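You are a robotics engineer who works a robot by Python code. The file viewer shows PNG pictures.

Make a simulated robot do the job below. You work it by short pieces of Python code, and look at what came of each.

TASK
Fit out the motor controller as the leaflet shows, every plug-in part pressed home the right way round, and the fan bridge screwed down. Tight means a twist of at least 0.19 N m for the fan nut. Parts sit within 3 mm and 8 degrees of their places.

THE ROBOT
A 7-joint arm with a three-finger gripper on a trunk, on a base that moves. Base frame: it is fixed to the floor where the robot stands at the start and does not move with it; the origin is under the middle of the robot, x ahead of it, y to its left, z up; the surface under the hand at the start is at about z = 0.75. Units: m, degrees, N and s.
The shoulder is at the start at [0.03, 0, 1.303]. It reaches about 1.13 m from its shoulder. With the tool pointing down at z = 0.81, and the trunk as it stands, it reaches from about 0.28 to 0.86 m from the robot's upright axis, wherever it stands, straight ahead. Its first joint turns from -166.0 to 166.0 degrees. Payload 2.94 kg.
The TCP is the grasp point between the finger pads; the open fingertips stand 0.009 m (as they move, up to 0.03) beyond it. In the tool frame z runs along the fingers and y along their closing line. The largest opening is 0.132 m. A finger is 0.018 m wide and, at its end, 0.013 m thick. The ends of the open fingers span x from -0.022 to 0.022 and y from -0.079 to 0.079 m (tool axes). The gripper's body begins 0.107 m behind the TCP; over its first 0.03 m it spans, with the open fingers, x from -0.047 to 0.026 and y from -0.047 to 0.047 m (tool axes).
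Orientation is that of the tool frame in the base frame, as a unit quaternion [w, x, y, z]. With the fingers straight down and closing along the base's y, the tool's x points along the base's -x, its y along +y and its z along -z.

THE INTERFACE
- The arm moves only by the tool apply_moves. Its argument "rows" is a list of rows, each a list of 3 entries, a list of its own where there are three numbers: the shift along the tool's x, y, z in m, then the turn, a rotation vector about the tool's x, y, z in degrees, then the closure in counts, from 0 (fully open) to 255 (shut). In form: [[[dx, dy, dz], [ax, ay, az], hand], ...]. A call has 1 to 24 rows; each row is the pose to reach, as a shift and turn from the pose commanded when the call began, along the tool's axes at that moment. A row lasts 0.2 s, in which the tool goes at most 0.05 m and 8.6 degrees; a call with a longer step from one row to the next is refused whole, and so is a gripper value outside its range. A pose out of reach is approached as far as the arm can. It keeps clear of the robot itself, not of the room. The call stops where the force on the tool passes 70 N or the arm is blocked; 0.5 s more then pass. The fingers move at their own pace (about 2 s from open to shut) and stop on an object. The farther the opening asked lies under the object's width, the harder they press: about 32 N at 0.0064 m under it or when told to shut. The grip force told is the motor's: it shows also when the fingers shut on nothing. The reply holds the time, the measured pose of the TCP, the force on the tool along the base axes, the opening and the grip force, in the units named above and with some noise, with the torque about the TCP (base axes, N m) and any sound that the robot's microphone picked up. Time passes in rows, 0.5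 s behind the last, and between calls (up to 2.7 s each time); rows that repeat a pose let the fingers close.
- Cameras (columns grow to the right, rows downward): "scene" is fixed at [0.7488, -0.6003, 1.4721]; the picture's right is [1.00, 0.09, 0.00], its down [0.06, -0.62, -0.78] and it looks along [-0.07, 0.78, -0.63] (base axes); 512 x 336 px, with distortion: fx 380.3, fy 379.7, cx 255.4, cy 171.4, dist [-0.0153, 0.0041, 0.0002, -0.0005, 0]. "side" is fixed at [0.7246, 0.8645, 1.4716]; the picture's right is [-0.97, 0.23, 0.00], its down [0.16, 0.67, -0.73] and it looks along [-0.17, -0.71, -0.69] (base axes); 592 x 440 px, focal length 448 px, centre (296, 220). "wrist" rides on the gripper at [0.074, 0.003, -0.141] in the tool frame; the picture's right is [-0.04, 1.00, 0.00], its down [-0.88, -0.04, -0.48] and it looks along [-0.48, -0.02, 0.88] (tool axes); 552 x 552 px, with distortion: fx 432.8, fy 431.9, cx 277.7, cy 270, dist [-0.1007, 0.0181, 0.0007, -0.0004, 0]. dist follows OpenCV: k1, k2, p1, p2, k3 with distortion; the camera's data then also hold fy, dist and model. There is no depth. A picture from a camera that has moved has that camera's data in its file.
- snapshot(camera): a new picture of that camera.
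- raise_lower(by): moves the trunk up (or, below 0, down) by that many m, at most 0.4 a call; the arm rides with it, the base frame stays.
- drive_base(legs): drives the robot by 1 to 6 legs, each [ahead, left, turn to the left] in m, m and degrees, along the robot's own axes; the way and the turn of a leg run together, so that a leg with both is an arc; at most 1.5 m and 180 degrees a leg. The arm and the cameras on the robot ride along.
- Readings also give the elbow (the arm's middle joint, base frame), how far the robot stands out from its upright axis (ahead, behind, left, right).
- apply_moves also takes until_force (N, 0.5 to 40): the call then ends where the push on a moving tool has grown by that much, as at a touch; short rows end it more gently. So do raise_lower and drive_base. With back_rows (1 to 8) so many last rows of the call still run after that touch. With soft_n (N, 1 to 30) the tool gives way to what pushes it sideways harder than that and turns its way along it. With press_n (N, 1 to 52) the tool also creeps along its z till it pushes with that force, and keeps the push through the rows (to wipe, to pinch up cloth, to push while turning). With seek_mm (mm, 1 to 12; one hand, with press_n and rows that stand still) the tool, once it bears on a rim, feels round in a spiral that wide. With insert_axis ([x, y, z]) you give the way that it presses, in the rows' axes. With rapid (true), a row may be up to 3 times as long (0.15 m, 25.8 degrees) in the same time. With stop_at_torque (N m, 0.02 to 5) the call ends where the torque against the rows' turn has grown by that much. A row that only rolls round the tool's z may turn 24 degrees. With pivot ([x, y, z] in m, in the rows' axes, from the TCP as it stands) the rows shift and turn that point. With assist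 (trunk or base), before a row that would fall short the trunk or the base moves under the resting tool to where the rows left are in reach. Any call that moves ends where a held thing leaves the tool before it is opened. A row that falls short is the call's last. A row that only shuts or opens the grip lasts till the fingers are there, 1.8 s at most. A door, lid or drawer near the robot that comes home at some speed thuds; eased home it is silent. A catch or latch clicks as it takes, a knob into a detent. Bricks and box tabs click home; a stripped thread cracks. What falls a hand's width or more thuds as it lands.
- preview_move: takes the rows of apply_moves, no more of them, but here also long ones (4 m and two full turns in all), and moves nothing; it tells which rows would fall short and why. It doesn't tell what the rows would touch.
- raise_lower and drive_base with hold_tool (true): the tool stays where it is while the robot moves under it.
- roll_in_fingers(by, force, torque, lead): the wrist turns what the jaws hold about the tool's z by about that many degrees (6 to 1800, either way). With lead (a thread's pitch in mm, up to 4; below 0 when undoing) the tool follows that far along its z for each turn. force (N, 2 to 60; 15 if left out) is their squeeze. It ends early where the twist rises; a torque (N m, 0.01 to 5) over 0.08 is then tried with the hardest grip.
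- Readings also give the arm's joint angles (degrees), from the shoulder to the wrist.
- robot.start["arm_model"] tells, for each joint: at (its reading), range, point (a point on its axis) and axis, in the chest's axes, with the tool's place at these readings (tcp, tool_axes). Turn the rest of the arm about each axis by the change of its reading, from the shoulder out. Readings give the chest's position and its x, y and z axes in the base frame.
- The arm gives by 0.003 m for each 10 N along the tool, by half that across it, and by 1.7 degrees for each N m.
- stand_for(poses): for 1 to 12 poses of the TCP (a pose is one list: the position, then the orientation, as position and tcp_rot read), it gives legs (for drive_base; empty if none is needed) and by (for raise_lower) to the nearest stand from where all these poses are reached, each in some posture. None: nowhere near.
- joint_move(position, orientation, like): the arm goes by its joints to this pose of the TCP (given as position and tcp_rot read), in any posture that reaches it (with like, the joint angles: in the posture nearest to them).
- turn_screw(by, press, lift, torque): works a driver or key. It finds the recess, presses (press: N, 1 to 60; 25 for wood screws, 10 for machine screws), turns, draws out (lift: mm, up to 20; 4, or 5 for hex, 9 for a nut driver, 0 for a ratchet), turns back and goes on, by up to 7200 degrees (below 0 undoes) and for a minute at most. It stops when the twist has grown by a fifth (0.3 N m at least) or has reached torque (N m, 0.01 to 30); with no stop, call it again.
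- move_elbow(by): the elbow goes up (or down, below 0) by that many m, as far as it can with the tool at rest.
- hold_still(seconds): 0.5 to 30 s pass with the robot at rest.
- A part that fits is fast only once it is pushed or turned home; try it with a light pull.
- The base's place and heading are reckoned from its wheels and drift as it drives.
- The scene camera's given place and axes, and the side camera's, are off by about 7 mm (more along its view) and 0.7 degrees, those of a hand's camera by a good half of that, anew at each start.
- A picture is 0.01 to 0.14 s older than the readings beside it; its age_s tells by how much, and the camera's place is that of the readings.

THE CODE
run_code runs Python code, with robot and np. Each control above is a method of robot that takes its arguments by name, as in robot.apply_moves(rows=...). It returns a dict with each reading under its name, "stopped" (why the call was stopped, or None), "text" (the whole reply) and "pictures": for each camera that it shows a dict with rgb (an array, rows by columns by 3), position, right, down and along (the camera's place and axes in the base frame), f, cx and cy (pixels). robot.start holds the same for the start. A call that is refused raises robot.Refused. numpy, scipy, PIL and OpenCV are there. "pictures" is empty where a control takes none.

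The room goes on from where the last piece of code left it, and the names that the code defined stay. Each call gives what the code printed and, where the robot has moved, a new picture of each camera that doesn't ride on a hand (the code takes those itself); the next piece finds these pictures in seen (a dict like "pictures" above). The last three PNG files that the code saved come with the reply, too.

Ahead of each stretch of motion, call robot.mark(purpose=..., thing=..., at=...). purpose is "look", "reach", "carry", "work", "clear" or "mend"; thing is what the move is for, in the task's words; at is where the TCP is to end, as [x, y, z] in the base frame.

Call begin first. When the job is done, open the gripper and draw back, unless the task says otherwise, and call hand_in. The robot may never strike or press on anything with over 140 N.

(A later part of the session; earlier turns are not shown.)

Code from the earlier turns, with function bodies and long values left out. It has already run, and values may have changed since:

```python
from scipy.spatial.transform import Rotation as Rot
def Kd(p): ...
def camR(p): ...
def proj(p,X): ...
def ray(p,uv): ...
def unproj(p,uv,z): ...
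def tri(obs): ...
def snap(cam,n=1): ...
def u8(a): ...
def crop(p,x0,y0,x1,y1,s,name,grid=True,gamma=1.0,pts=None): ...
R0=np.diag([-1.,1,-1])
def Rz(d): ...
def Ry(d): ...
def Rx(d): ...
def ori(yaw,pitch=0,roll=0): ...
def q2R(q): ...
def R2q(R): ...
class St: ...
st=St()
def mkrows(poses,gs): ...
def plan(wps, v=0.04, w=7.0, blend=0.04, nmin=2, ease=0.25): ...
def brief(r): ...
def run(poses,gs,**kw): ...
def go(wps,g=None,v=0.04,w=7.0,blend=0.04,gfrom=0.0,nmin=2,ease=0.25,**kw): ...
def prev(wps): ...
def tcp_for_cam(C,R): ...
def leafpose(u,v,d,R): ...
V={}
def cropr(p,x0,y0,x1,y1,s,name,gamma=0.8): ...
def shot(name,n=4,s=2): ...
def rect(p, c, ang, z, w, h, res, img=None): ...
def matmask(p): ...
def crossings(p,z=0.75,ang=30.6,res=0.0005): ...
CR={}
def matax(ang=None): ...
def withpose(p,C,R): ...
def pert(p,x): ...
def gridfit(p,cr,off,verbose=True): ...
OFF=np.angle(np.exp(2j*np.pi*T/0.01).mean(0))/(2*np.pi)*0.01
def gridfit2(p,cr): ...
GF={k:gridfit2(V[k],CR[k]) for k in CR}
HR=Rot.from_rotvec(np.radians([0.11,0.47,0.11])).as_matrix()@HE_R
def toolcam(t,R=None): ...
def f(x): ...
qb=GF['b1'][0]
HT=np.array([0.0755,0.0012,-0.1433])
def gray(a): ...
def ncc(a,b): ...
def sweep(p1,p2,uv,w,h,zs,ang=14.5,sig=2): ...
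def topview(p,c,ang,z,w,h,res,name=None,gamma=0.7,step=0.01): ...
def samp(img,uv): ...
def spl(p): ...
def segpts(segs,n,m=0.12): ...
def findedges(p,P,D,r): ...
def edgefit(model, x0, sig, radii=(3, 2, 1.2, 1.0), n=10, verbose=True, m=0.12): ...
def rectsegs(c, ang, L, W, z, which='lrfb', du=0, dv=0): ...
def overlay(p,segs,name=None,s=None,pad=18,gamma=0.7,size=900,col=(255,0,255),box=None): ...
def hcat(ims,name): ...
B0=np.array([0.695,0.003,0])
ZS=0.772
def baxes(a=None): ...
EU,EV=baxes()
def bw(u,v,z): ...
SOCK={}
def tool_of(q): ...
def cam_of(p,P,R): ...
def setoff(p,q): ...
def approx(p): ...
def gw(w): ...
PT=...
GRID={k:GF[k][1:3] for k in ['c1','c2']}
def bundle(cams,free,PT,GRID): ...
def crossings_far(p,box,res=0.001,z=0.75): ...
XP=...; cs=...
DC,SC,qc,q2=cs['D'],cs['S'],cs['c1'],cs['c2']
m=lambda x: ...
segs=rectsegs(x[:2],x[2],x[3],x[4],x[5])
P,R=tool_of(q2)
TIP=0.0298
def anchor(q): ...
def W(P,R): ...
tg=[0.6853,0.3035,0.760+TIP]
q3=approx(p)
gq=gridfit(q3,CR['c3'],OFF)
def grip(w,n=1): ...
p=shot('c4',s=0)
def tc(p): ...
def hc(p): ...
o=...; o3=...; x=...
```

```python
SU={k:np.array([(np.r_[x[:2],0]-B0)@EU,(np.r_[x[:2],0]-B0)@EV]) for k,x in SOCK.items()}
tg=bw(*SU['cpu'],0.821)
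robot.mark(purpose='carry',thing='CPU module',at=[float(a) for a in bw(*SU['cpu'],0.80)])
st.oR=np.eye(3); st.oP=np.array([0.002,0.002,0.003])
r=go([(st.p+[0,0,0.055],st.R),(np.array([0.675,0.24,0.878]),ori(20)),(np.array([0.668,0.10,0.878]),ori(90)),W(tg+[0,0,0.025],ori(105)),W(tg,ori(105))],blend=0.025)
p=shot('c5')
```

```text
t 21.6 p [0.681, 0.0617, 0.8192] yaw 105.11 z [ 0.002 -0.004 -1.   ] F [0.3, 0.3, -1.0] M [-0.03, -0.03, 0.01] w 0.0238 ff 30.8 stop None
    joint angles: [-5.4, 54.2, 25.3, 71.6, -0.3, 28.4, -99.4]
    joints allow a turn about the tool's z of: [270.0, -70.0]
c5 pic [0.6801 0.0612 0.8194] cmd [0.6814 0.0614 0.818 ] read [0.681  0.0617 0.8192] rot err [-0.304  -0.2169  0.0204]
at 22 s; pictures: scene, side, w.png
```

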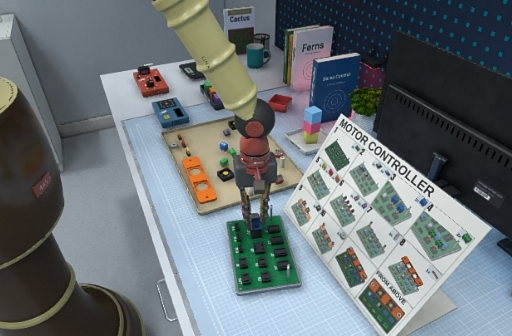

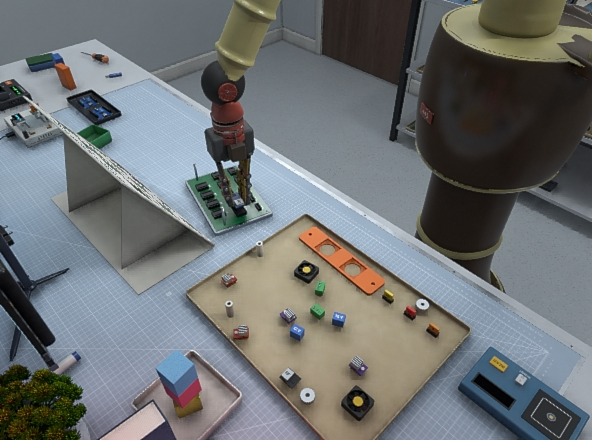

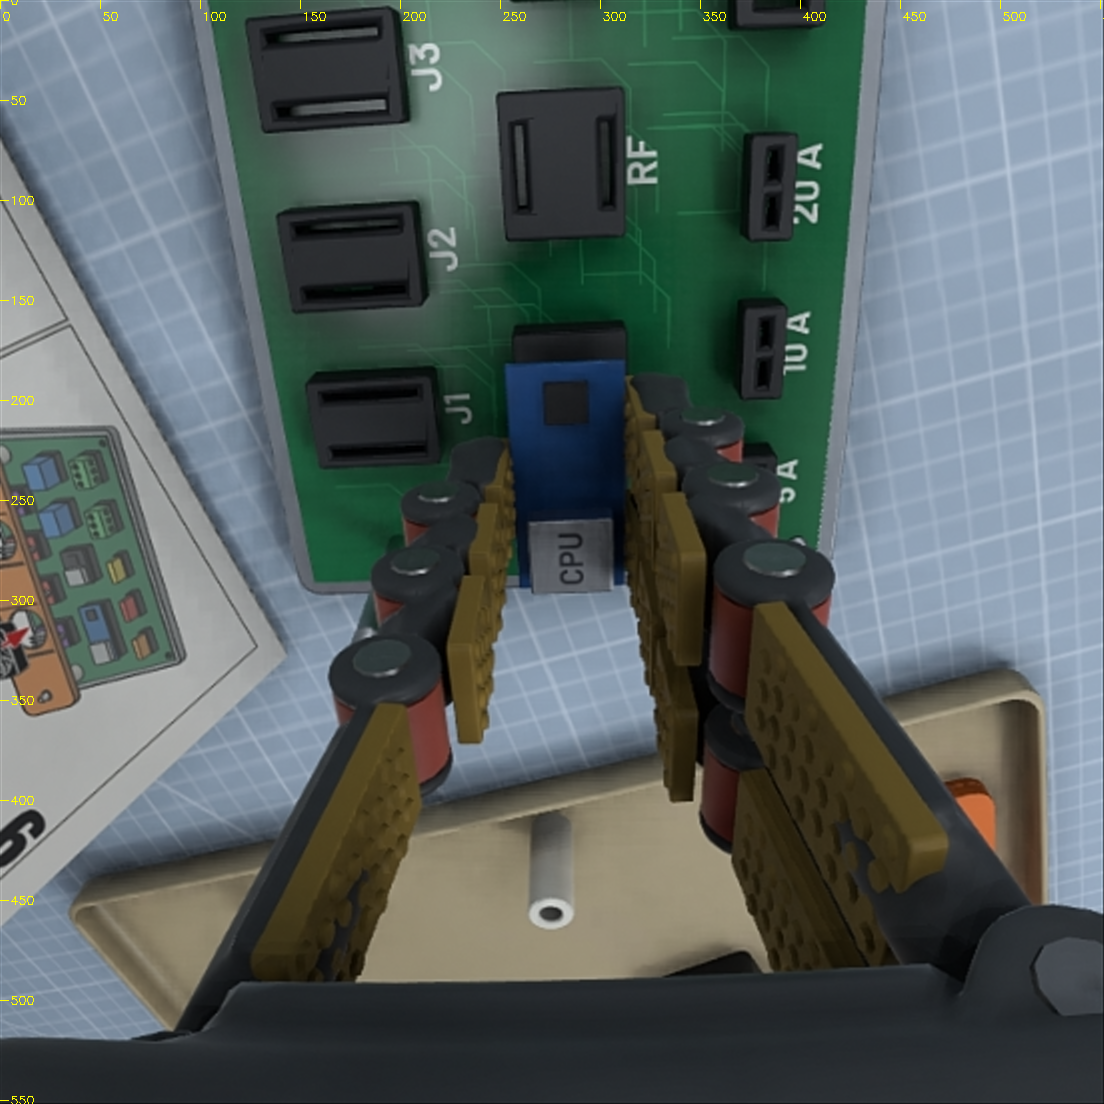

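```python
def cmdcam(p): return cam_of(p,st.p+st.oP,st.oR@st.R)
q5=cmdcam(V['c5']); CR['c5']=crossings(q5); gq=gridfit(q5,CR['c5'],OFF); GF['c5']=gq[:3]; q5=gq[0]; setoff(V['c5'],q5)
P,R=tool_of(q5); print(P,Rot.from_matrix(R@ori(105).T).as_rotvec(degrees=True),(P-B0)@EU,(P-B0)@EV,SU['cpu'])
allsegs=[]
for k in ['rf','f10','f20','j1','j2','j3']:
    x0=SOCK[k]
    x=edgefit(lambda x:[(q,rectsegs(x[:2],x[2],x[3],x[4],x[5])) for q in (qb,q5)],np.r_[x0,ZS],[.002,.002,2,.001,.001,.002],radii=(1.5,1,1),verbose=False)
    d=np.r_[x[:2],0]-B0; print(k,'u %.2f v %.2f ang %.2f L %.2f W %.2f z %.4f'%(d@EU*1e3,d@EV*1e3,x[2],x[3]*1e3,x[4]*1e3,x[5]),SU[k]*1e3); allsegs+=rectsegs(x0[:2],15,x0[3],x0[4],ZS)
allsegs+=rectsegs(SOCK['cpu'][:2],15,0.05,0.026,ZS)
overlay(q5,allsegs,'a.png',box=(110,0,420,250),size=1500,gamma=0.55)
```

```text
n 256 rms 0.38 dC mm [0.39 2.18 0.95] dR deg [-0.253 -0.096  0.05 ] sd [0.11 0.08 0.06] thick [2, 0]
  world-pic [3.87 3.73 2.19] [0.05 0.12 0.03] world-cmd [2.57 3.53 3.59]
[0.684  0.0649 0.8216] [-0.2533 -0.0962  0.0504] -0.0626253148613307 0.005371783559230275 [-0.0613  0.0044]
rf u -0.88 v 4.27 ang 14.88 L 30.11 W 25.60 z 0.7725 [-0.7944  4.5341]
f10 u -42.91 v -40.07 ang 15.59 L 21.58 W 9.75 z 0.7730 [-43.1551 -39.6803]
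f20 u -6.70 v -40.04 ang 14.95 L 22.18 W 9.72 z 0.7730 [ -6.8691 -39.6611]
j1 u -56.20 v 51.16 ang 15.43 L 21.59 W 29.71 z 0.7725 [-56.294   51.5183]
j2 u -17.19 v 51.20 ang 15.02 L 21.89 W 29.73 z 0.7724 [-17.3919  51.541 ]
j3 u 20.10 v 51.20 ang 15.19 L 21.95 W 29.78 z 0.7725 [20.2151 51.6109]
at 22 s; pictures: a.png
```

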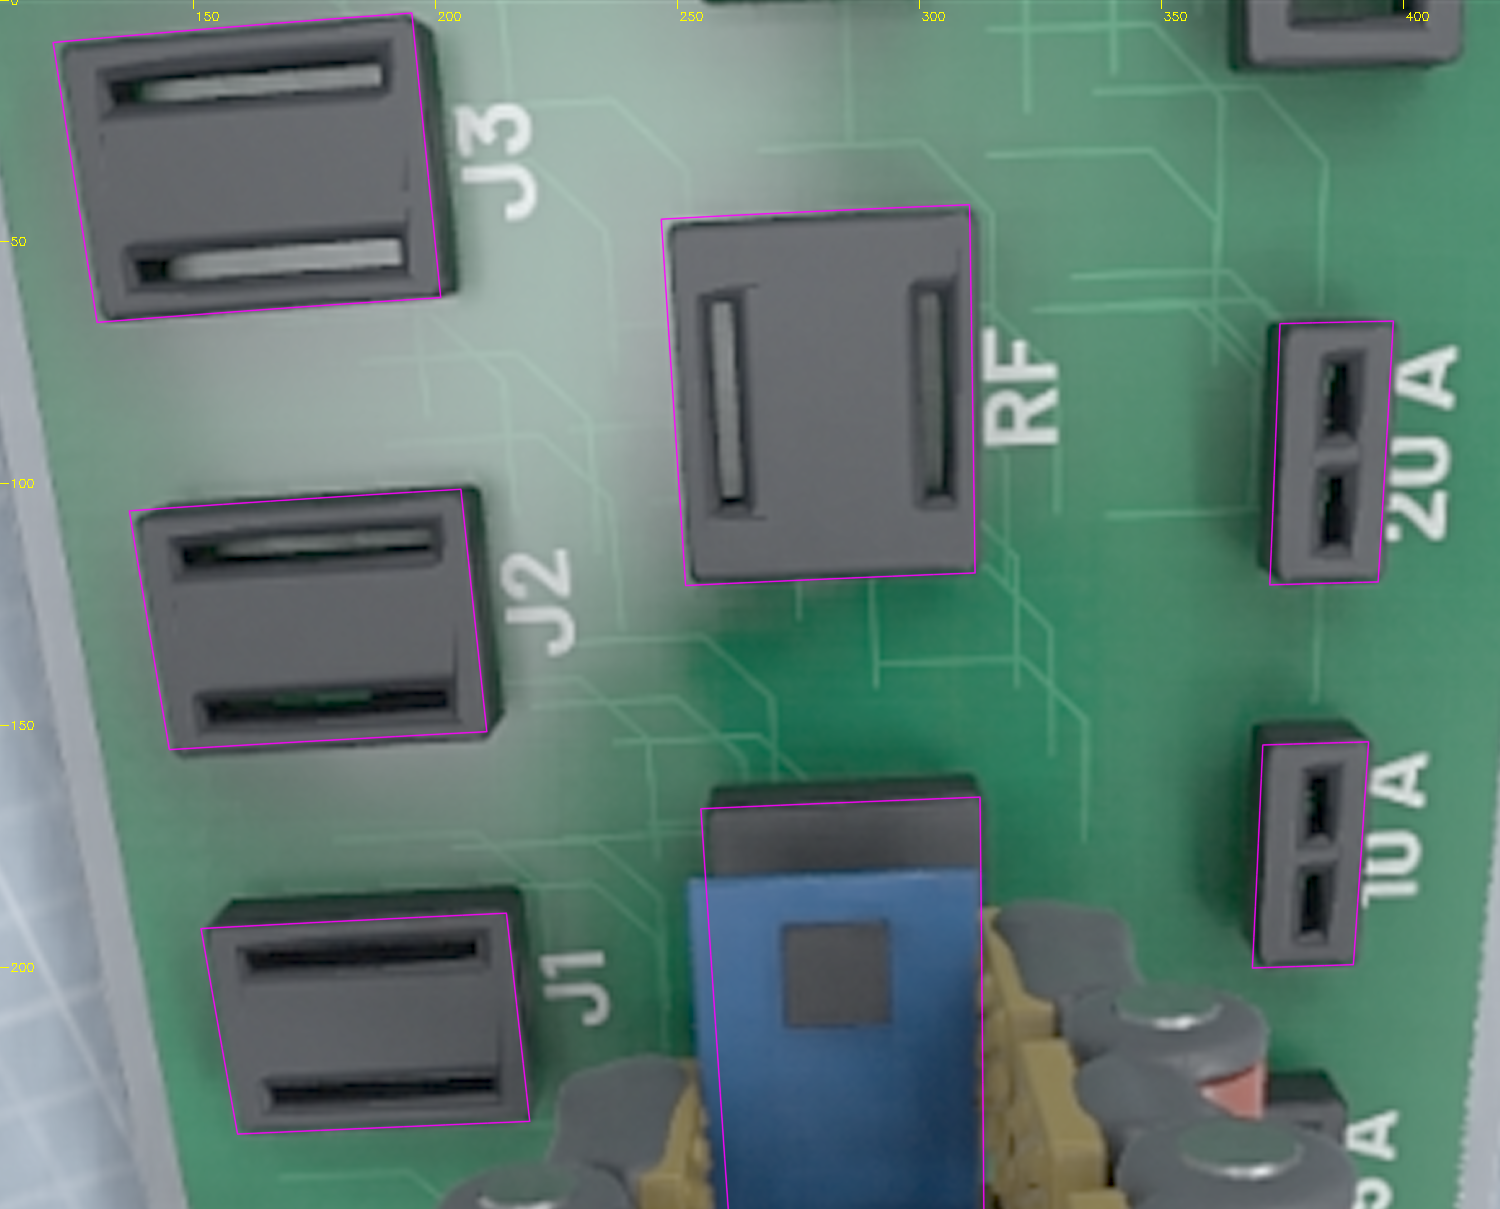

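```python
ZS=0.7725
SU={'cpu':(-61.2,4.2),'rf':(-0.85,4.2),'k1':(43.45,4.2),'k2':(83.45,4.2),'f5':(-79.1,-40),'f10':(-43.0,-40),'f20':(-6.8,-40),'in':(37.5,-39.9),'out':(81.4,-39.85),'j1':(-56.2,51.2),'j2':(-17.3,51.2),'j3':(20.1,51.2),'j4':(58.4,51.25)}
SU={k:np.array(v)/1e3 for k,v in SU.items()}
SD={k:(0.05,0.026) if k=='cpu' else (0.03,0.0258) if k=='rf' else (0.0238,0.0189) if k[0]=='k' else (0.0218,0.0098) if k[0]=='f' else (0.0218,0.0298) if k[0]=='j' else (0.0258,0.0179) for k in SU}
q=hc(V['c5'])
def cpum(x):
    S=rectsegs(x[:2],x[2],x[3],x[4],x[5],'fb'); B=rectsegs(x[:2],x[2],x[3],x[4],x[5]-0.002,'l')
    r_=rectsegs(x[:2],x[2],x[3],x[4],x[5],'r')[0]
    return B+[(a,a+(b-a)*0.2) for a,b in S]+[(r_[0],r_[0]+(r_[1]-r_[0])*0.1),(r_[1],r_[1]+(r_[0]-r_[1])*0.1)]
for k in ('c3','c4','c5'):
    q=hc(V[k]); x=edgefit(lambda x:[(q,cpum(x))],[0.0002,0,90,0.052,0.024,-0.0261],[.002,.002,2,.001,.0005,.00001],radii=(2,1.2,1)); print(x)
anchor(q5)
def place(uv,z,yaw,hx=0,hy=0,dyaw=0):
    # TCP pose that puts the hand-frame point (hx,hy) over board point uv
    return bw(uv[0],uv[1],z)-Rz(yaw-dyaw)@[hx,hy,0],ori(yaw-dyaw)
a=place(SU['cpu'],0.8105,105,0.0003); b=place(SU['cpu'],0.801,105,0.0003)
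robot.mark(purpose='carry',thing='CPU module',at=[float(t) for t in b[0]])
r=go([W(*a),W(*b)],v=0.0015,blend=0.001,ease=0.1,until_force=5)
p=shot('c6',s=0)
def loc(name):
    q=cam_of(V[name],V[name]['pt']+st.dP,st.dR@V[name]['Rt']); CR[name]=crossings(q); gq=gridfit(q,CR[name],OFF); GF[name]=gq[:3]; q=gq[0]; setoff(V[name],q)
    P,R=tool_of(q); print('  world TCP',P,'u,v',np.round([(P-B0)@EU*1e3,(P-B0)@EV*1e3],2),'yaw %.2f'%np.degrees(np.arctan2(-R[1,0],-R[0,0])),'z',R[:,2]); return q
q6=loc('c6')
overlay(q6,rectsegs(bw(*SU['cpu'],0),15,0.05,0.026,ZS),'a.png',box=(200,140,380,320),size=1100,gamma=0.6)
```

```text
edges 50 of 50 med 0.10 out 0
[ 0.0004 -0.0004 90.766   0.0519  0.0242 -0.0261]
  edges 50 of 50 med 0.09 out 0
[ 0.0005 -0.     89.4743  0.052   0.0241 -0.0261]
  edges 50 of 50 med 0.06 out 0
[ 0.0005  0.     89.5255  0.052   0.0243 -0.0261]
t 24.8 p [0.6793, 0.0585, 0.806] yaw 104.95 z [-0.0035  0.0052 -1.    ] F [-0.3, 0.0, -0.2] M [0.03, 0.05, 0.02] w 0.0238 ff 31.0 stop stopped in row 14: the force on the tool changed by as much as was asked; the commanded pose now lies on the row's line, as far along as the tool got
    joint angles: [-5.0, 56.7, 23.4, 71.9, 0.8, 27.6, -100.7]
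    joints allow a turn about the tool's z of: [270.0, -70.0]
    stopped in row 14: the force on the tool changed by as much as was asked; the commanded pose now lies on the row's line, as far along as the tool got
c6 pic [0.6782 0.0593 0.8052] cmd [0.6793 0.0585 0.806 ] read [0.6793 0.0585 0.806 ] rot err [-0.0739 -0.0006  0.1665]
n 208 rms 0.40 dC mm [ 0.52 -0.46  0.35] dR deg [-0.044 -0.182 -0.112] sd [0.15 0.09 0.07] thick [2, 0]
  world-pic [4.99 3.2  2.42] [ 0.01 -0.06 -0.08] world-cmd [3.84 4.02 1.62]
  world TCP [0.6831 0.0625 0.8076] u,v [-60.56   3.95] yaw 105.04 z [-0.0025  0.0041 -1.    ]
at 25 s; pictures: scene, side, a.png
```

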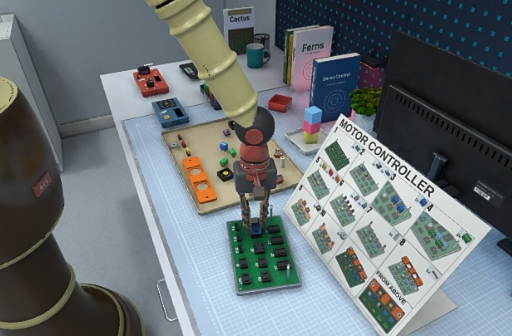

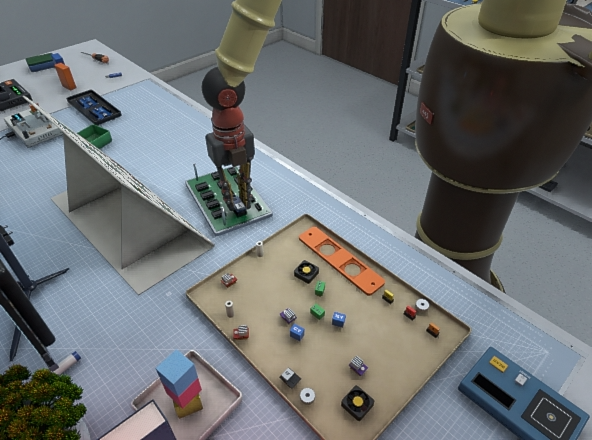

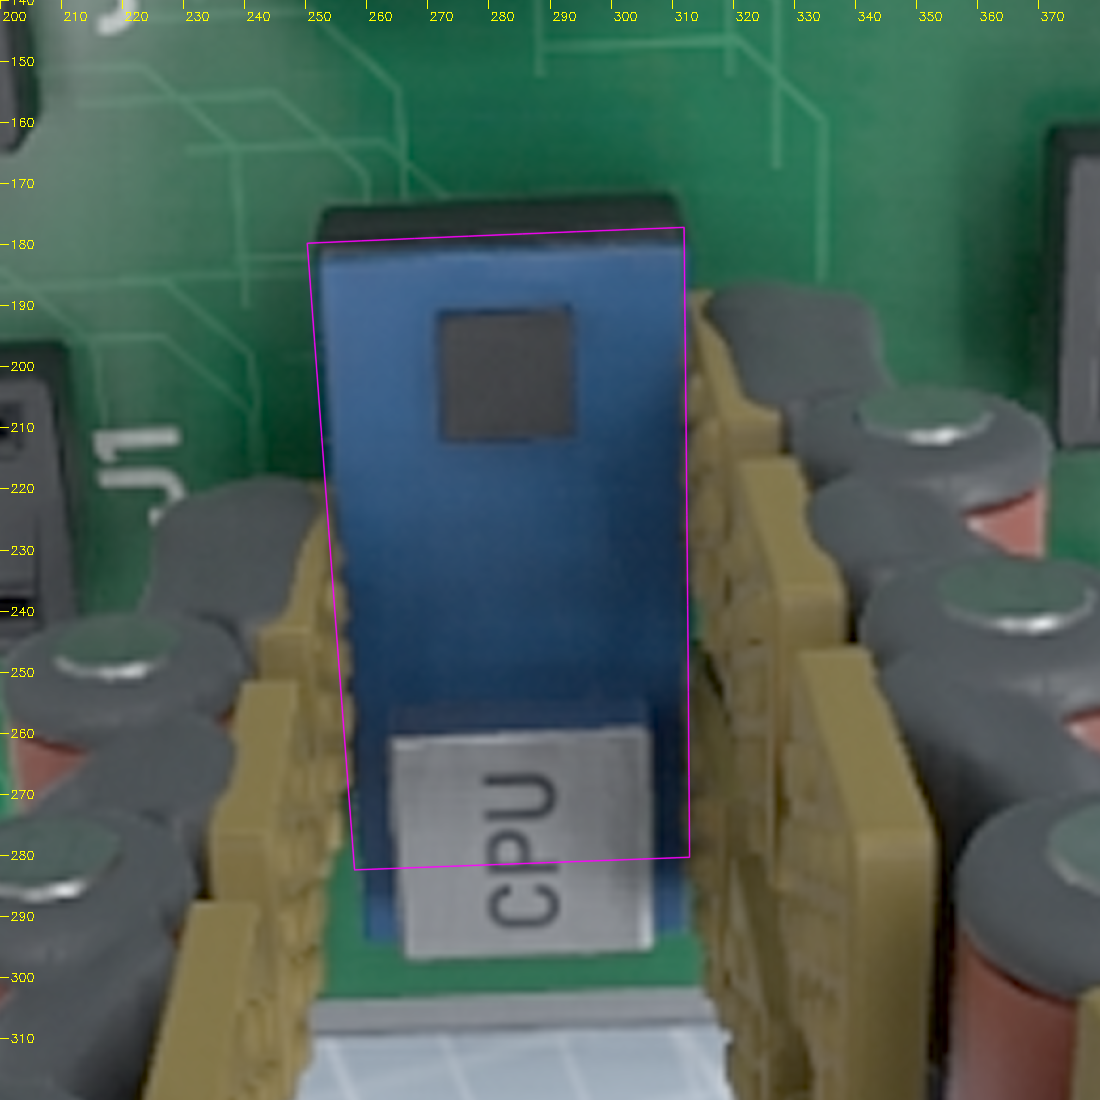

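```python
anchor(q6)
robot.mark(purpose='work',thing='CPU module',at=[float(t) for t in b[0]])
def press(n,rows=6,**kw):
    return run([(st.p.copy(),st.R.copy())]*rows,[st.g]*rows,press_n=n,**kw)
r=press(14,7)
p=shot('c7',s=0); q7=loc('c7')
overlay(q7,rectsegs(bw(*SU['cpu'],0),15,0.05,0.026,ZS),'a.png',box=(200,140,380,320),size=1100,gamma=0.6)
```

```text
t 26.4 p [0.6785, 0.0598, 0.8027] yaw 104.95 z [-0.002  0.004 -1.   ] F [-3.9, 1.0, 12.5] M [0.01, 0.02, -0.08] w 0.0238 ff 31.0 stop None
    mean force: [-3.74, -0.31, 11.85]
    joint angles: [-5.0, 57.5, 23.3, 71.1, 0.5, 27.9, -100.4]
    joints allow a turn about the tool's z of: [270.0, -70.0]
c7 pic [0.6783 0.0592 0.8027] cmd [0.6785 0.0598 0.8027] read [0.6785 0.0598 0.8027] rot err [-0.1579 -0.0232  0.1056]
n 198 rms 0.40 dC mm [ 0.01  0.49 -0.74] dR deg [0.05  0.085 0.04 ] sd [0.15 0.1  0.07] thick [2, 0]
  world-pic [4.74 3.8  1.77] [ 0.06  0.02 -0.04] world-cmd [4.55 3.16 1.74]
  world TCP [0.683  0.063  0.8044] u,v [-61.01   3.97] yaw 105.02 z [-0.002   0.0023 -1.    ]
at 26 s; pictures: scene, side, a.png
```

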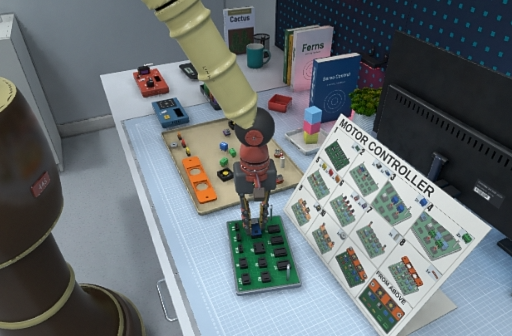

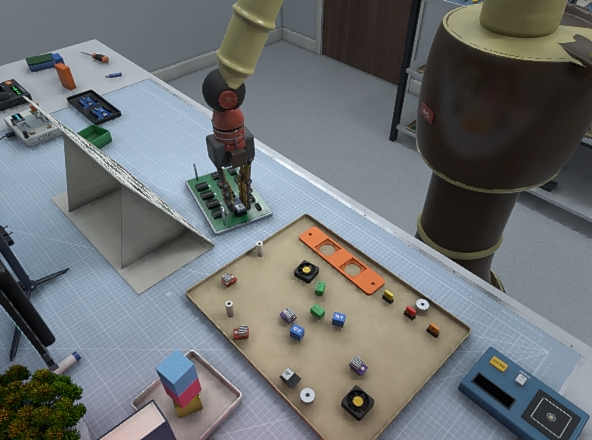

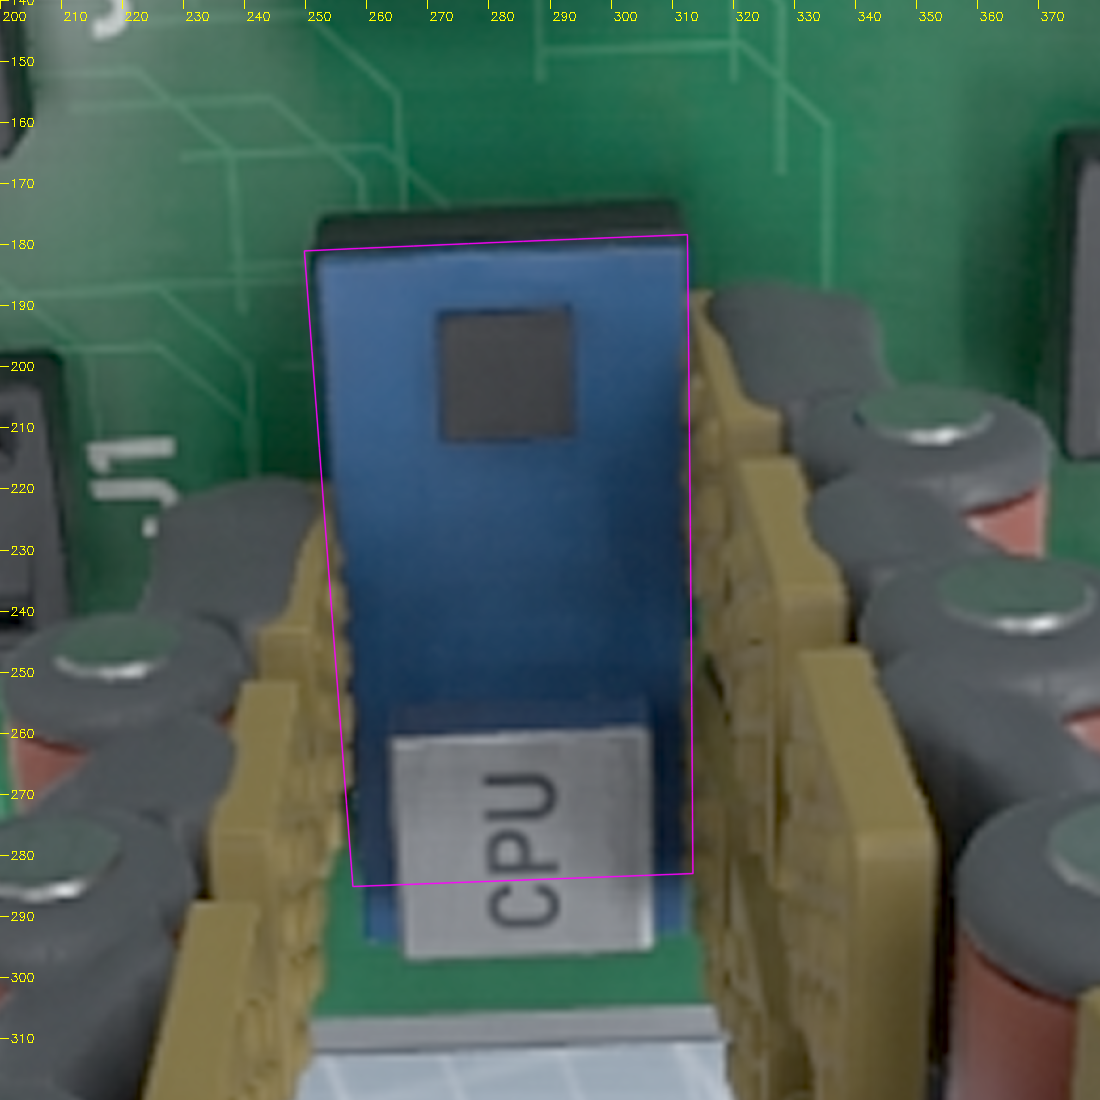

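```python
r=press(26,7)
p=shot('c8',s=0); q8=loc('c8')
overlay(q8,rectsegs(bw(*SU['cpu'],0),15,0.05,0.026,ZS),'a.png',box=(200,140,380,320),size=1100,gamma=0.6)
x=edgefit(lambda x:[(hc(p),cpum(x))],[0.0005,0,89.5,0.052,0.0242,-0.0261],[.002,.002,2,.0001,.0001,.002],radii=(2,1.2,1)); print(x)
```

```text
t 28.0 p [0.6784, 0.0598, 0.8026] yaw 104.95 z [-0.002  0.004 -1.   ] F [-11.8, 0.0, 26.5] M [-0.08, 0.08, 0.01] w 0.0238 ff 31.7 stop None
    mean force: [-9.27, 0.69, 24.45]
    joint angles: [-5.0, 58.0, 23.1, 70.6, 0.5, 28.2, -100.5]
    joints allow a turn about the tool's z of: [270.0, -70.0]
c8 pic [0.6783 0.0591 0.8026] cmd [0.6784 0.0598 0.8026] read [0.6784 0.0598 0.8026] rot err [-0.1584 -0.0531  0.1632]
n 208 rms 0.40 dC mm [-0.04 -0.01 -0.02] dR deg [0.001 0.005 0.003] sd [0.15 0.09 0.07] thick [2, 0]
  world-pic [4.68 3.78 1.75] [ 0.06  0.03 -0.04] world-cmd [4.58 3.13 1.71]
  world TCP [0.683  0.0629 0.8043] u,v [-61.    3.9] yaw 105.08 z [-0.0015  0.0023 -1.    ]
  edges 48 of 50 med 0.16 out 0
[ 0.0005 -0.0004 88.6458  0.052   0.0242 -0.026 ]
at 28 s; pictures: scene, side, a.png
```

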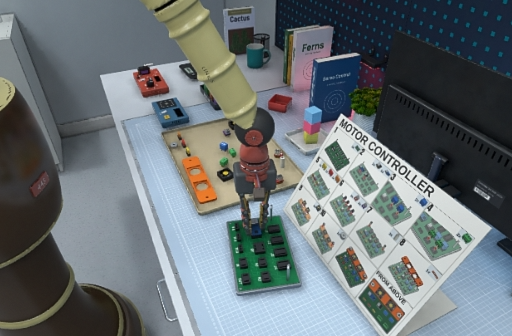

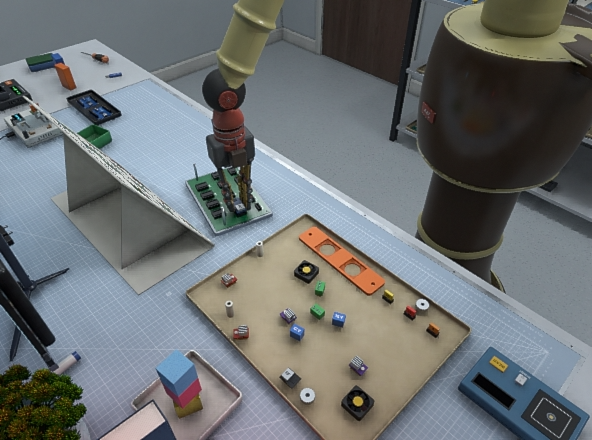

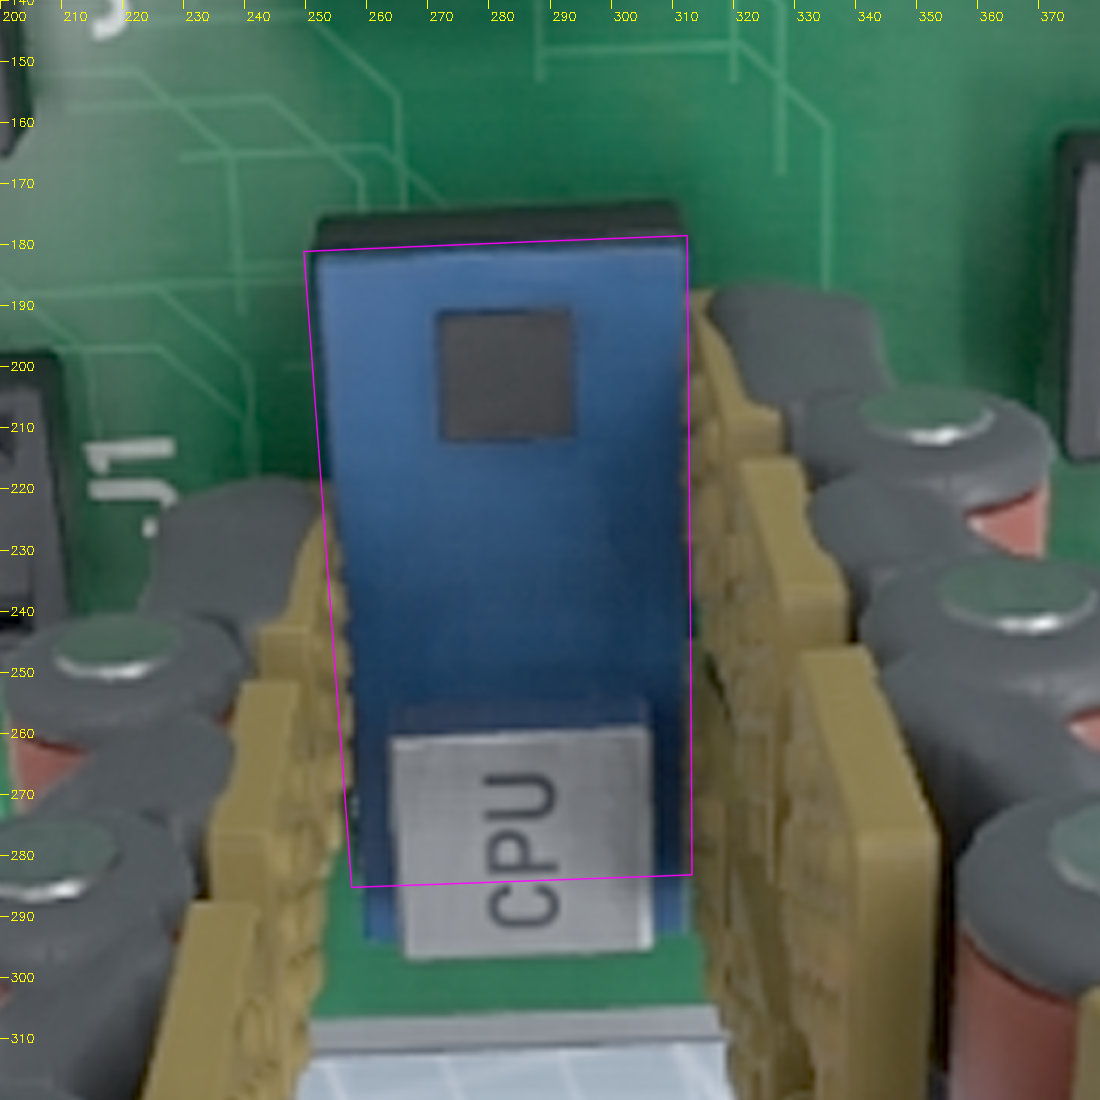

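```python
def circ(c,r,z,a0=0,a1=360,n=16):
    t=np.radians(np.linspace(a0,a1,n+1)); P=np.c_[c[0]+r*np.cos(t),c[1]+r*np.sin(t),np.full(n+1,z)]
    return [(P[i],P[i+1]) for i in range(n)]
q3=GF['c3'][0]
x=edgefit(lambda x:[(q,circ(x[:2],x[2],x[3])) for q in (qc,q2,q3,q5)],[0.6564,0.2084,0.006,0.7895],[.002,.002,.001,.002],n=2,m=0.25); print(x); xs=x
def away(q,c): return np.degrees(np.arctan2(*(q['position'][:2]-c[:2])[::-1]))
for z0 in (0.753,0.756):
    x=edgefit(lambda x:[(q,circ(xs[:2],xs[2],x[0],away(q,xs)-70,away(q,xs)+70,8)) for q in (qc,q2,q3)],[z0],[.003],n=2,m=0.25); print(x)
segs=circ(xs[:2],xs[2],xs[3])+circ(xs[:2],xs[2],x[0])
hcat([overlay(q,segs,size=500,pad=8) for q in (qc,q3,q5)],'a.png')
def fix(c,n=4):
    p=snap(c,n); q=dict(DC if c=='side' else SC); q['rgb']=p['rgb']; q.pop('spl',None); return q
d=fix('side'); s_=fix('scene')
P,R=tool_of(q8)
tips=[]
for x0,x1,sg in ((-0.009,0.009,-1),(0.004,0.022,1),(-0.022,-0.004,1)):
    c=[P+R@[xx,sg*yy,TIP] for xx,yy in ((x0,0.012),(x1,0.012),(x1,0.025),(x0,0.025))]; tips+=[(c[i],c[(i+1)%4]) for i in range(4)]
segs=tips+rectsegs(bw(*SU['cpu'],0),15,0.05,0.026,ZS)
hcat([overlay(d,segs,size=750,pad=10,gamma=0.5),overlay(s_,segs,size=750,pad=10,gamma=0.5)],'b.png')
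hcat([crop(d,220,185,265,230,16,None,gamma=0.5),crop(s_,233,205,278,250,16,None,gamma=0.5)],'c.png')
```

```text
edges 122 of 128 med 0.15 out 3
[0.6566 0.2084 0.007  0.7895]
  edges 47 of 48 med 0.13 out 0
[0.7545]
  edges 47 of 48 med 0.13 out 0
[0.7545]
at 28 s; pictures: a.png, b.png, c.png
```

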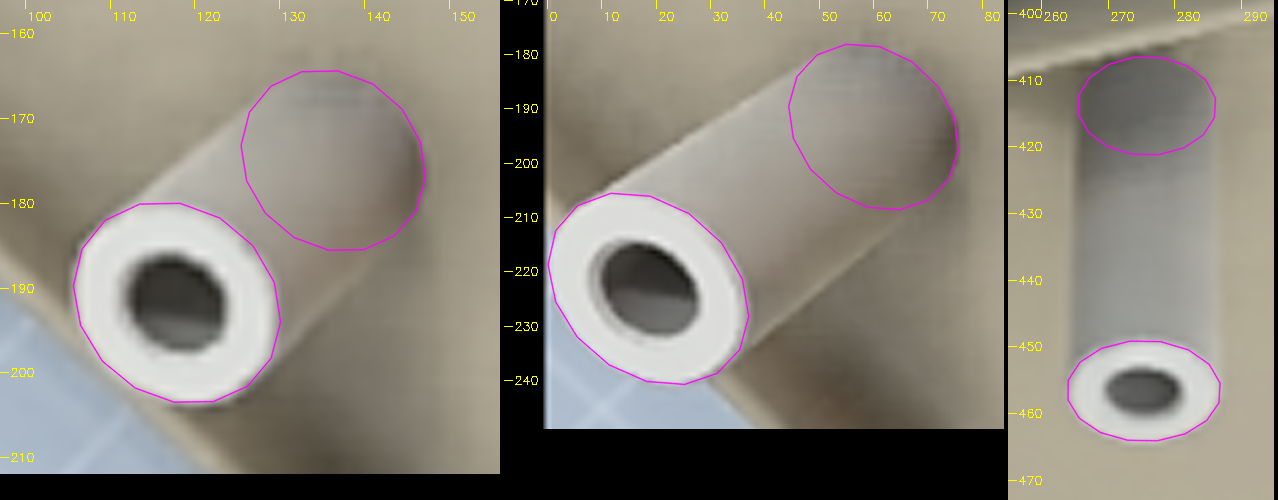

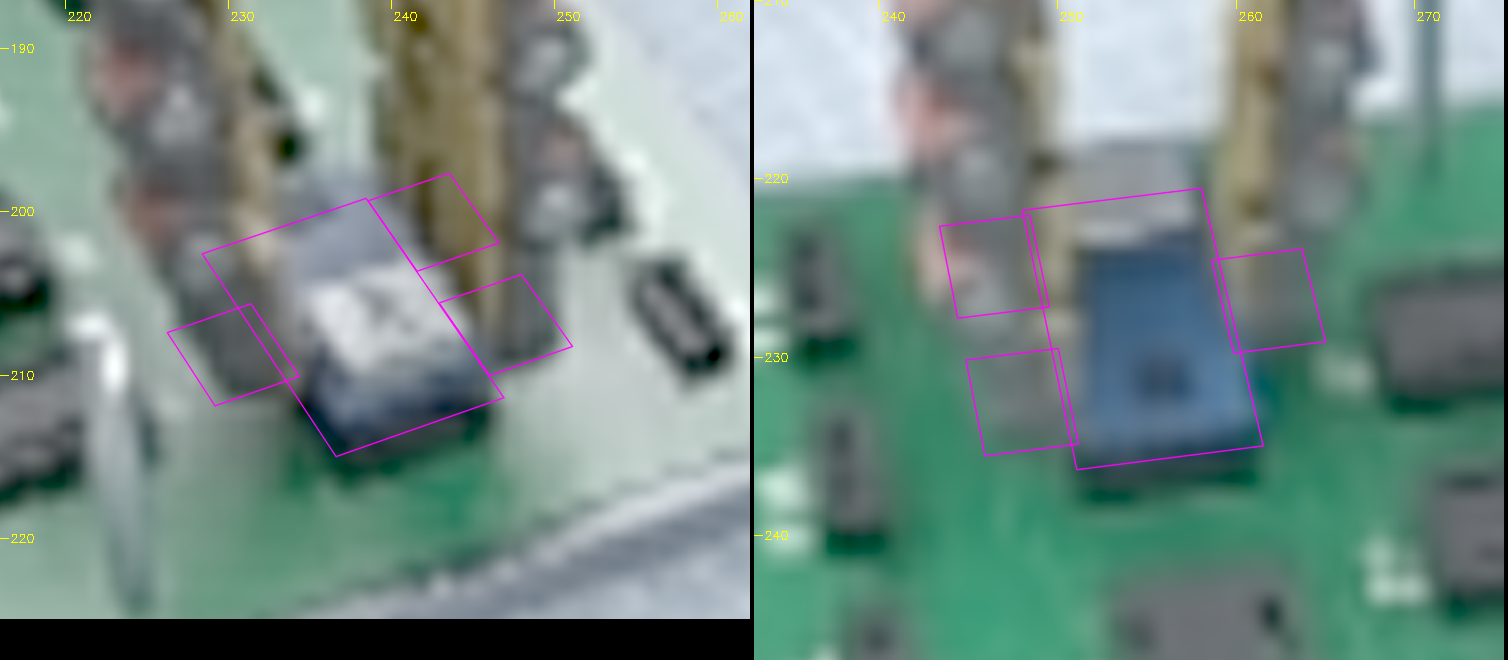

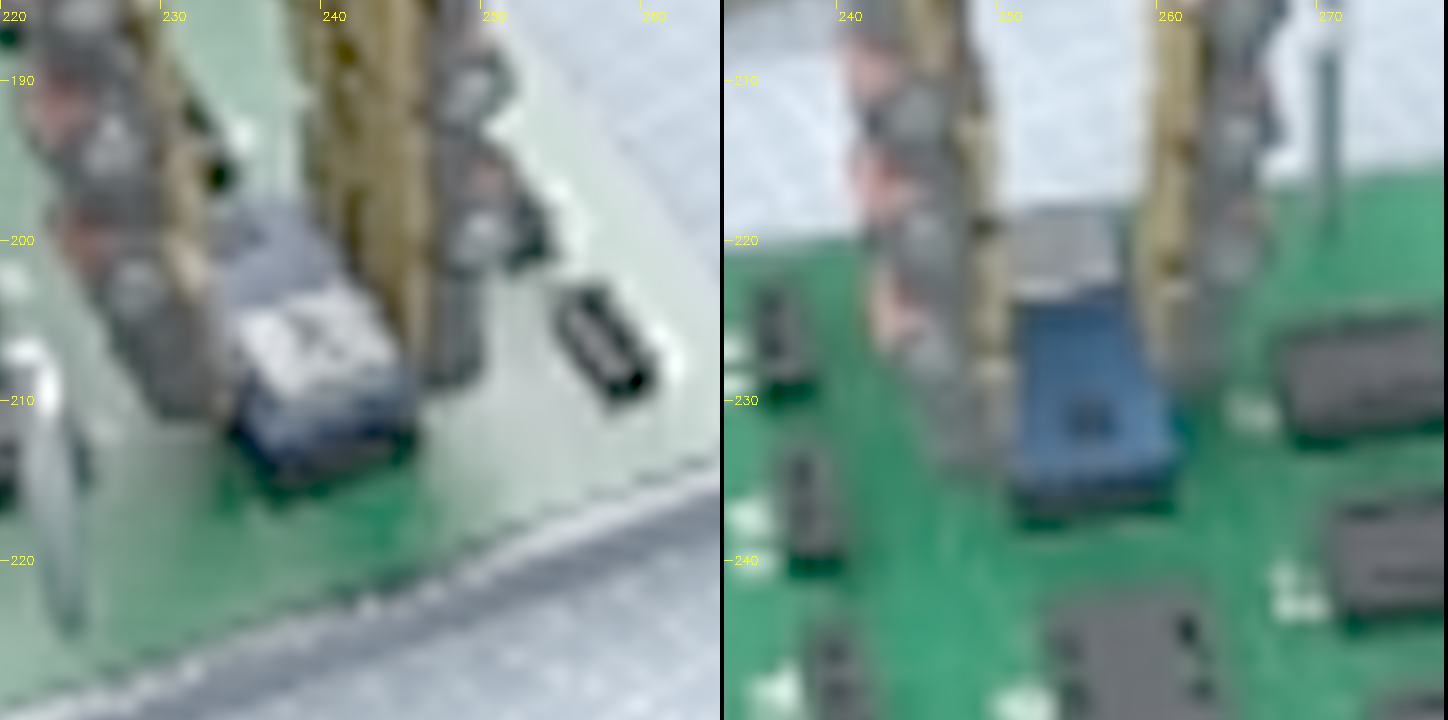

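```python
q=hc(V['c5'])
m=lambda x:[(qq,rectsegs(x[:2],x[2],x[3],x[4],x[5])) for qq in (qc,q2,q3)]+[(DC,rectsegs(x[:2],x[2],x[3],x[4],x[5],'b'))]
x=edgefit(m,[0.6995,0.3027,86.6,0.018,0.018,0.770],[.003,.002,2,.002,.002,.003],radii=(2,1.5,1,1)); print(x)
d=Rz(3.4)@np.r_[x[:2]-[0.6853,0.3035],0]; print(d)
segs=rectsegs(x[:2],x[2],x[3],x[4],x[5])+rectsegs(x[:2],x[2],x[3],x[4],0.764)
hcat([overlay(qq,segs,size=500,pad=8) for qq in (qc,q3,DC)],'a.png')
```

```text
edges 130 of 130 med 0.12 out 2
[ 0.6999  0.3026 87.1156  0.0176  0.0177  0.7711]
[ 0.0147 -0.      0.    ]
at 28 s; pictures: a.png
```

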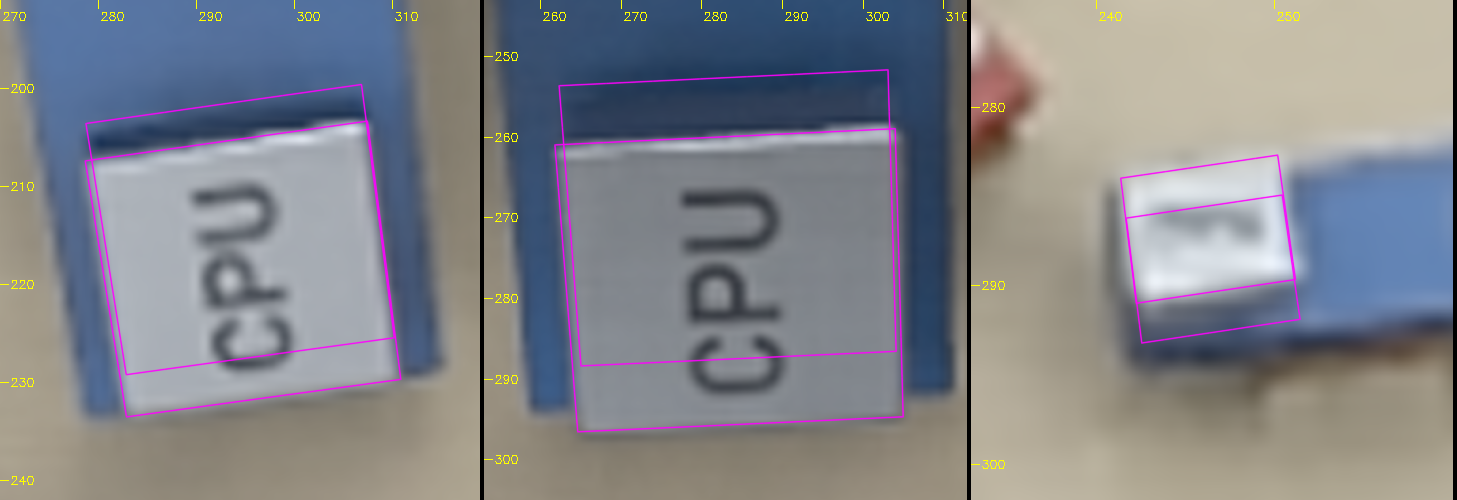

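```python
TIP=0.0318
robot.mark(purpose='work',thing='CPU module',at=[0.683,0.063,0.8065])
def rel(dz,g,dx=0,dy=0): return (st.p+[dx,dy,dz],st.R.copy()),g
def seq(L,**kw): return run([a for a,b in L],[b for a,b in L],**kw)
g0=st.g; g1=gw(0.030)
r=seq([rel(0.004,g0),rel(0.0075,g0),rel(0.0075,g1),rel(0.012,g1),rel(0.017,g1)])
p=shot('c9',s=0); q9=loc('c9'); anchor(q9)
cpuw=lambda x:rectsegs(x[:2],x[2],0.052,0.024,x[3],'fb')+rectsegs(x[:2],x[2],0.052,0.024,x[3]-0.002,'r')
c0=bw(*SU['cpu'],0)
overlay(q9,rectsegs(c0,15,0.052,0.024,0.7782)+rectsegs(c0,15,0.0177,0.0177,0.7782+0.0065,du=-0.0147),'a.png',box=(200,140,380,320),size=1100,gamma=0.6)
```

```text
t 29.9 p [0.678, 0.0595, 0.8083] yaw 105.11 z [-0.0016  0.0012 -1.    ] F [0.4, -0.1, 0.5] M [-0.03, 0.0, -0.03] w 0.0301 ff 0.2 stop None
    joint angles: [-5.1, 56.3, 23.6, 72.1, 0.4, 27.7, -100.3]
    joints allow a turn about the tool's z of: [270.0, -70.0]
c9 pic [0.6784 0.061  0.8084] cmd [0.6784 0.0598 0.8196] read [0.678  0.0595 0.8083] rot err [-0.2401 -0.149   0.1724]
n 237 rms 0.39 dC mm [ 0.05 -1.61  0.82] dR deg [ 0.016  0.082 -0.003] sd [0.11 0.08 0.06] thick [2, 0]
  world-pic [4.53 2.22 2.62] [ 0.07  0.11 -0.04] world-cmd [ 4.56  3.46 -8.56]
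  world TCP [0.683  0.0633 0.811 ] u,v [-61.32   3.97] yaw 105.08 z [-0.0013  0.0011 -1.    ]
at 30 s; pictures: scene, side, a.png
```

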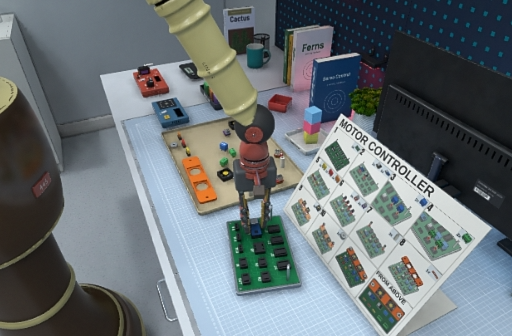

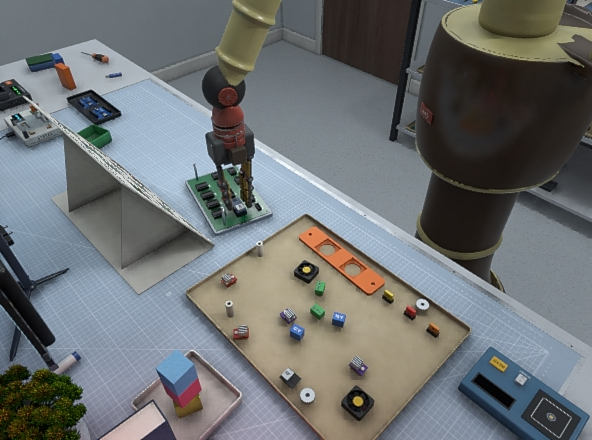

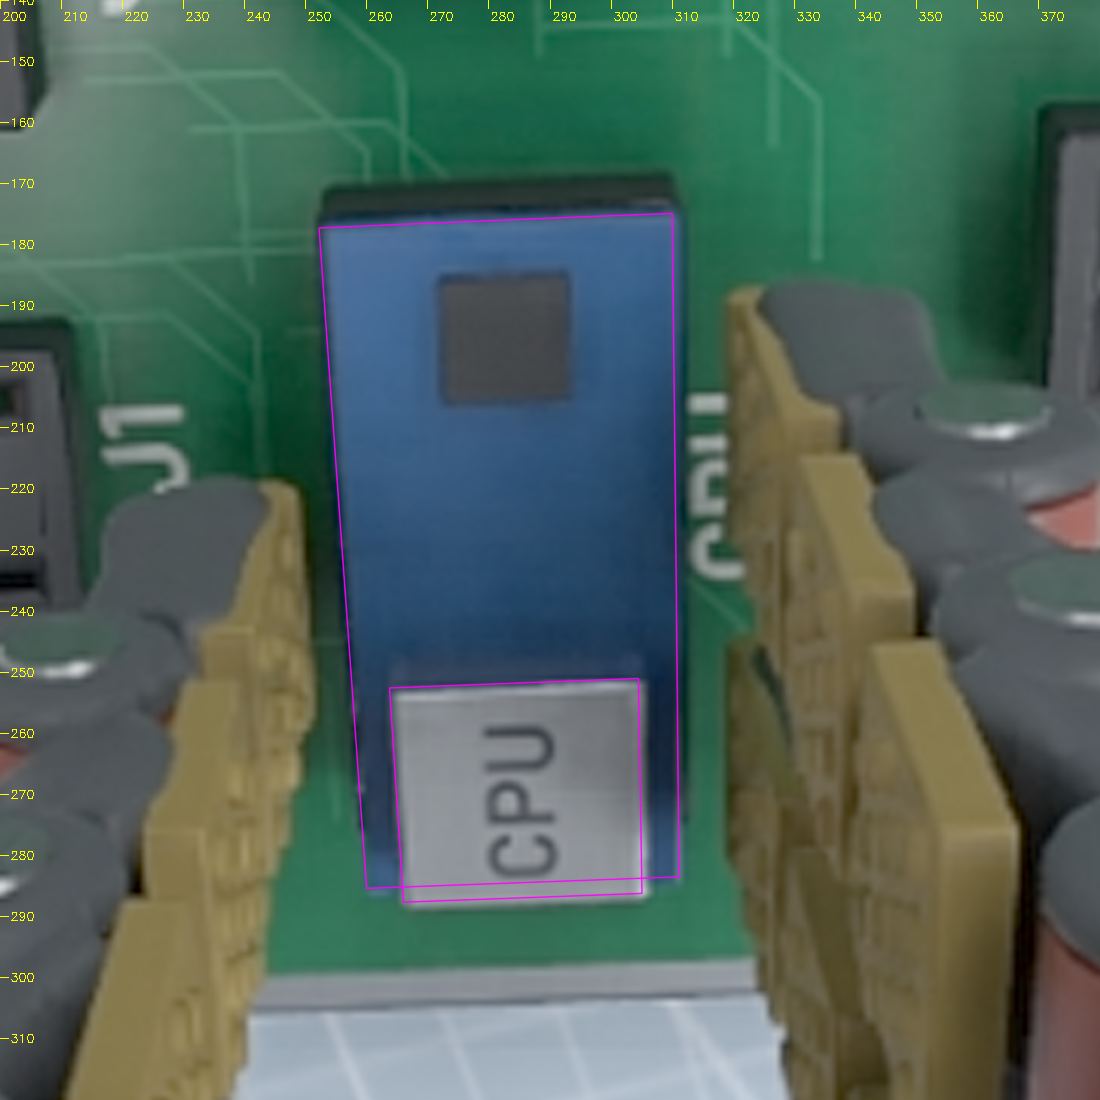

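```python
g2=gw(0.0195)
r=seq([rel(0.002,st.g),rel(0.002,g2)])
r=press(22,9)
p=shot('c10',s=0); q10=loc('c10')
P,R=tool_of(q10); zt=P[2]-TIP; print('tip z',zt)
overlay(q10,rectsegs(c0,15,0.052,0.024,zt)+rectsegs(c0,15,0.0177,0.0177,zt+0.006,du=-0.0147),'a.png',box=(200,140,380,320),size=1100,gamma=0.6)
```

```text
t 30.7 p [0.6792, 0.059, 0.8092] yaw 105.11 z [-0.0044  0.0008 -1.    ] F [-0.2, -0.4, -0.1] M [0.0, -0.01, 0.0] w 0.02 ff 0.1 stop None
    joint angles: [-5.1, 56.1, 23.5, 72.1, 0.2, 28.0, -100.2]
    joints allow a turn about the tool's z of: [270.0, -70.0]
t 33.8 p [0.6798, 0.0605, 0.8069] yaw 105.11 z [-0.0028 -0.0004 -1.    ] F [-7.3, 0.2, 24.0] M [-0.01, 0.11, -0.02] w 0.0213 ff 4.7 stop None
    mean force: [-4.91, 0.47, 19.61]
    joint angles: [-5.1, 57.4, 23.2, 70.8, 0.3, 28.7, -100.2]
    joints allow a turn about the tool's z of: [270.0, -70.0]
    heard: snap
c10 pic [0.6792 0.0596 0.8058] cmd [0.6798 0.0605 0.8069] read [0.6798 0.0605 0.8069] rot err [-0.0941  0.1481  0.0359]
n 214 rms 0.41 dC mm [ 0.54  1.02 -0.56] dR deg [ 0.093 -0.057 -0.03 ] sd [0.15 0.09 0.07] thick [2, 0]
  world-pic [5.26 3.48 2.16] [ 0.17  0.05 -0.07] world-cmd [4.61 2.56 1.05]
  world TCP [0.6844 0.0631 0.808 ] u,v [-60.75   5.31] yaw 105.08 z [-0.0063  0.0009 -1.    ]
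tip z 0.776150007641124
at 34 s; pictures: scene, side, a.png
```

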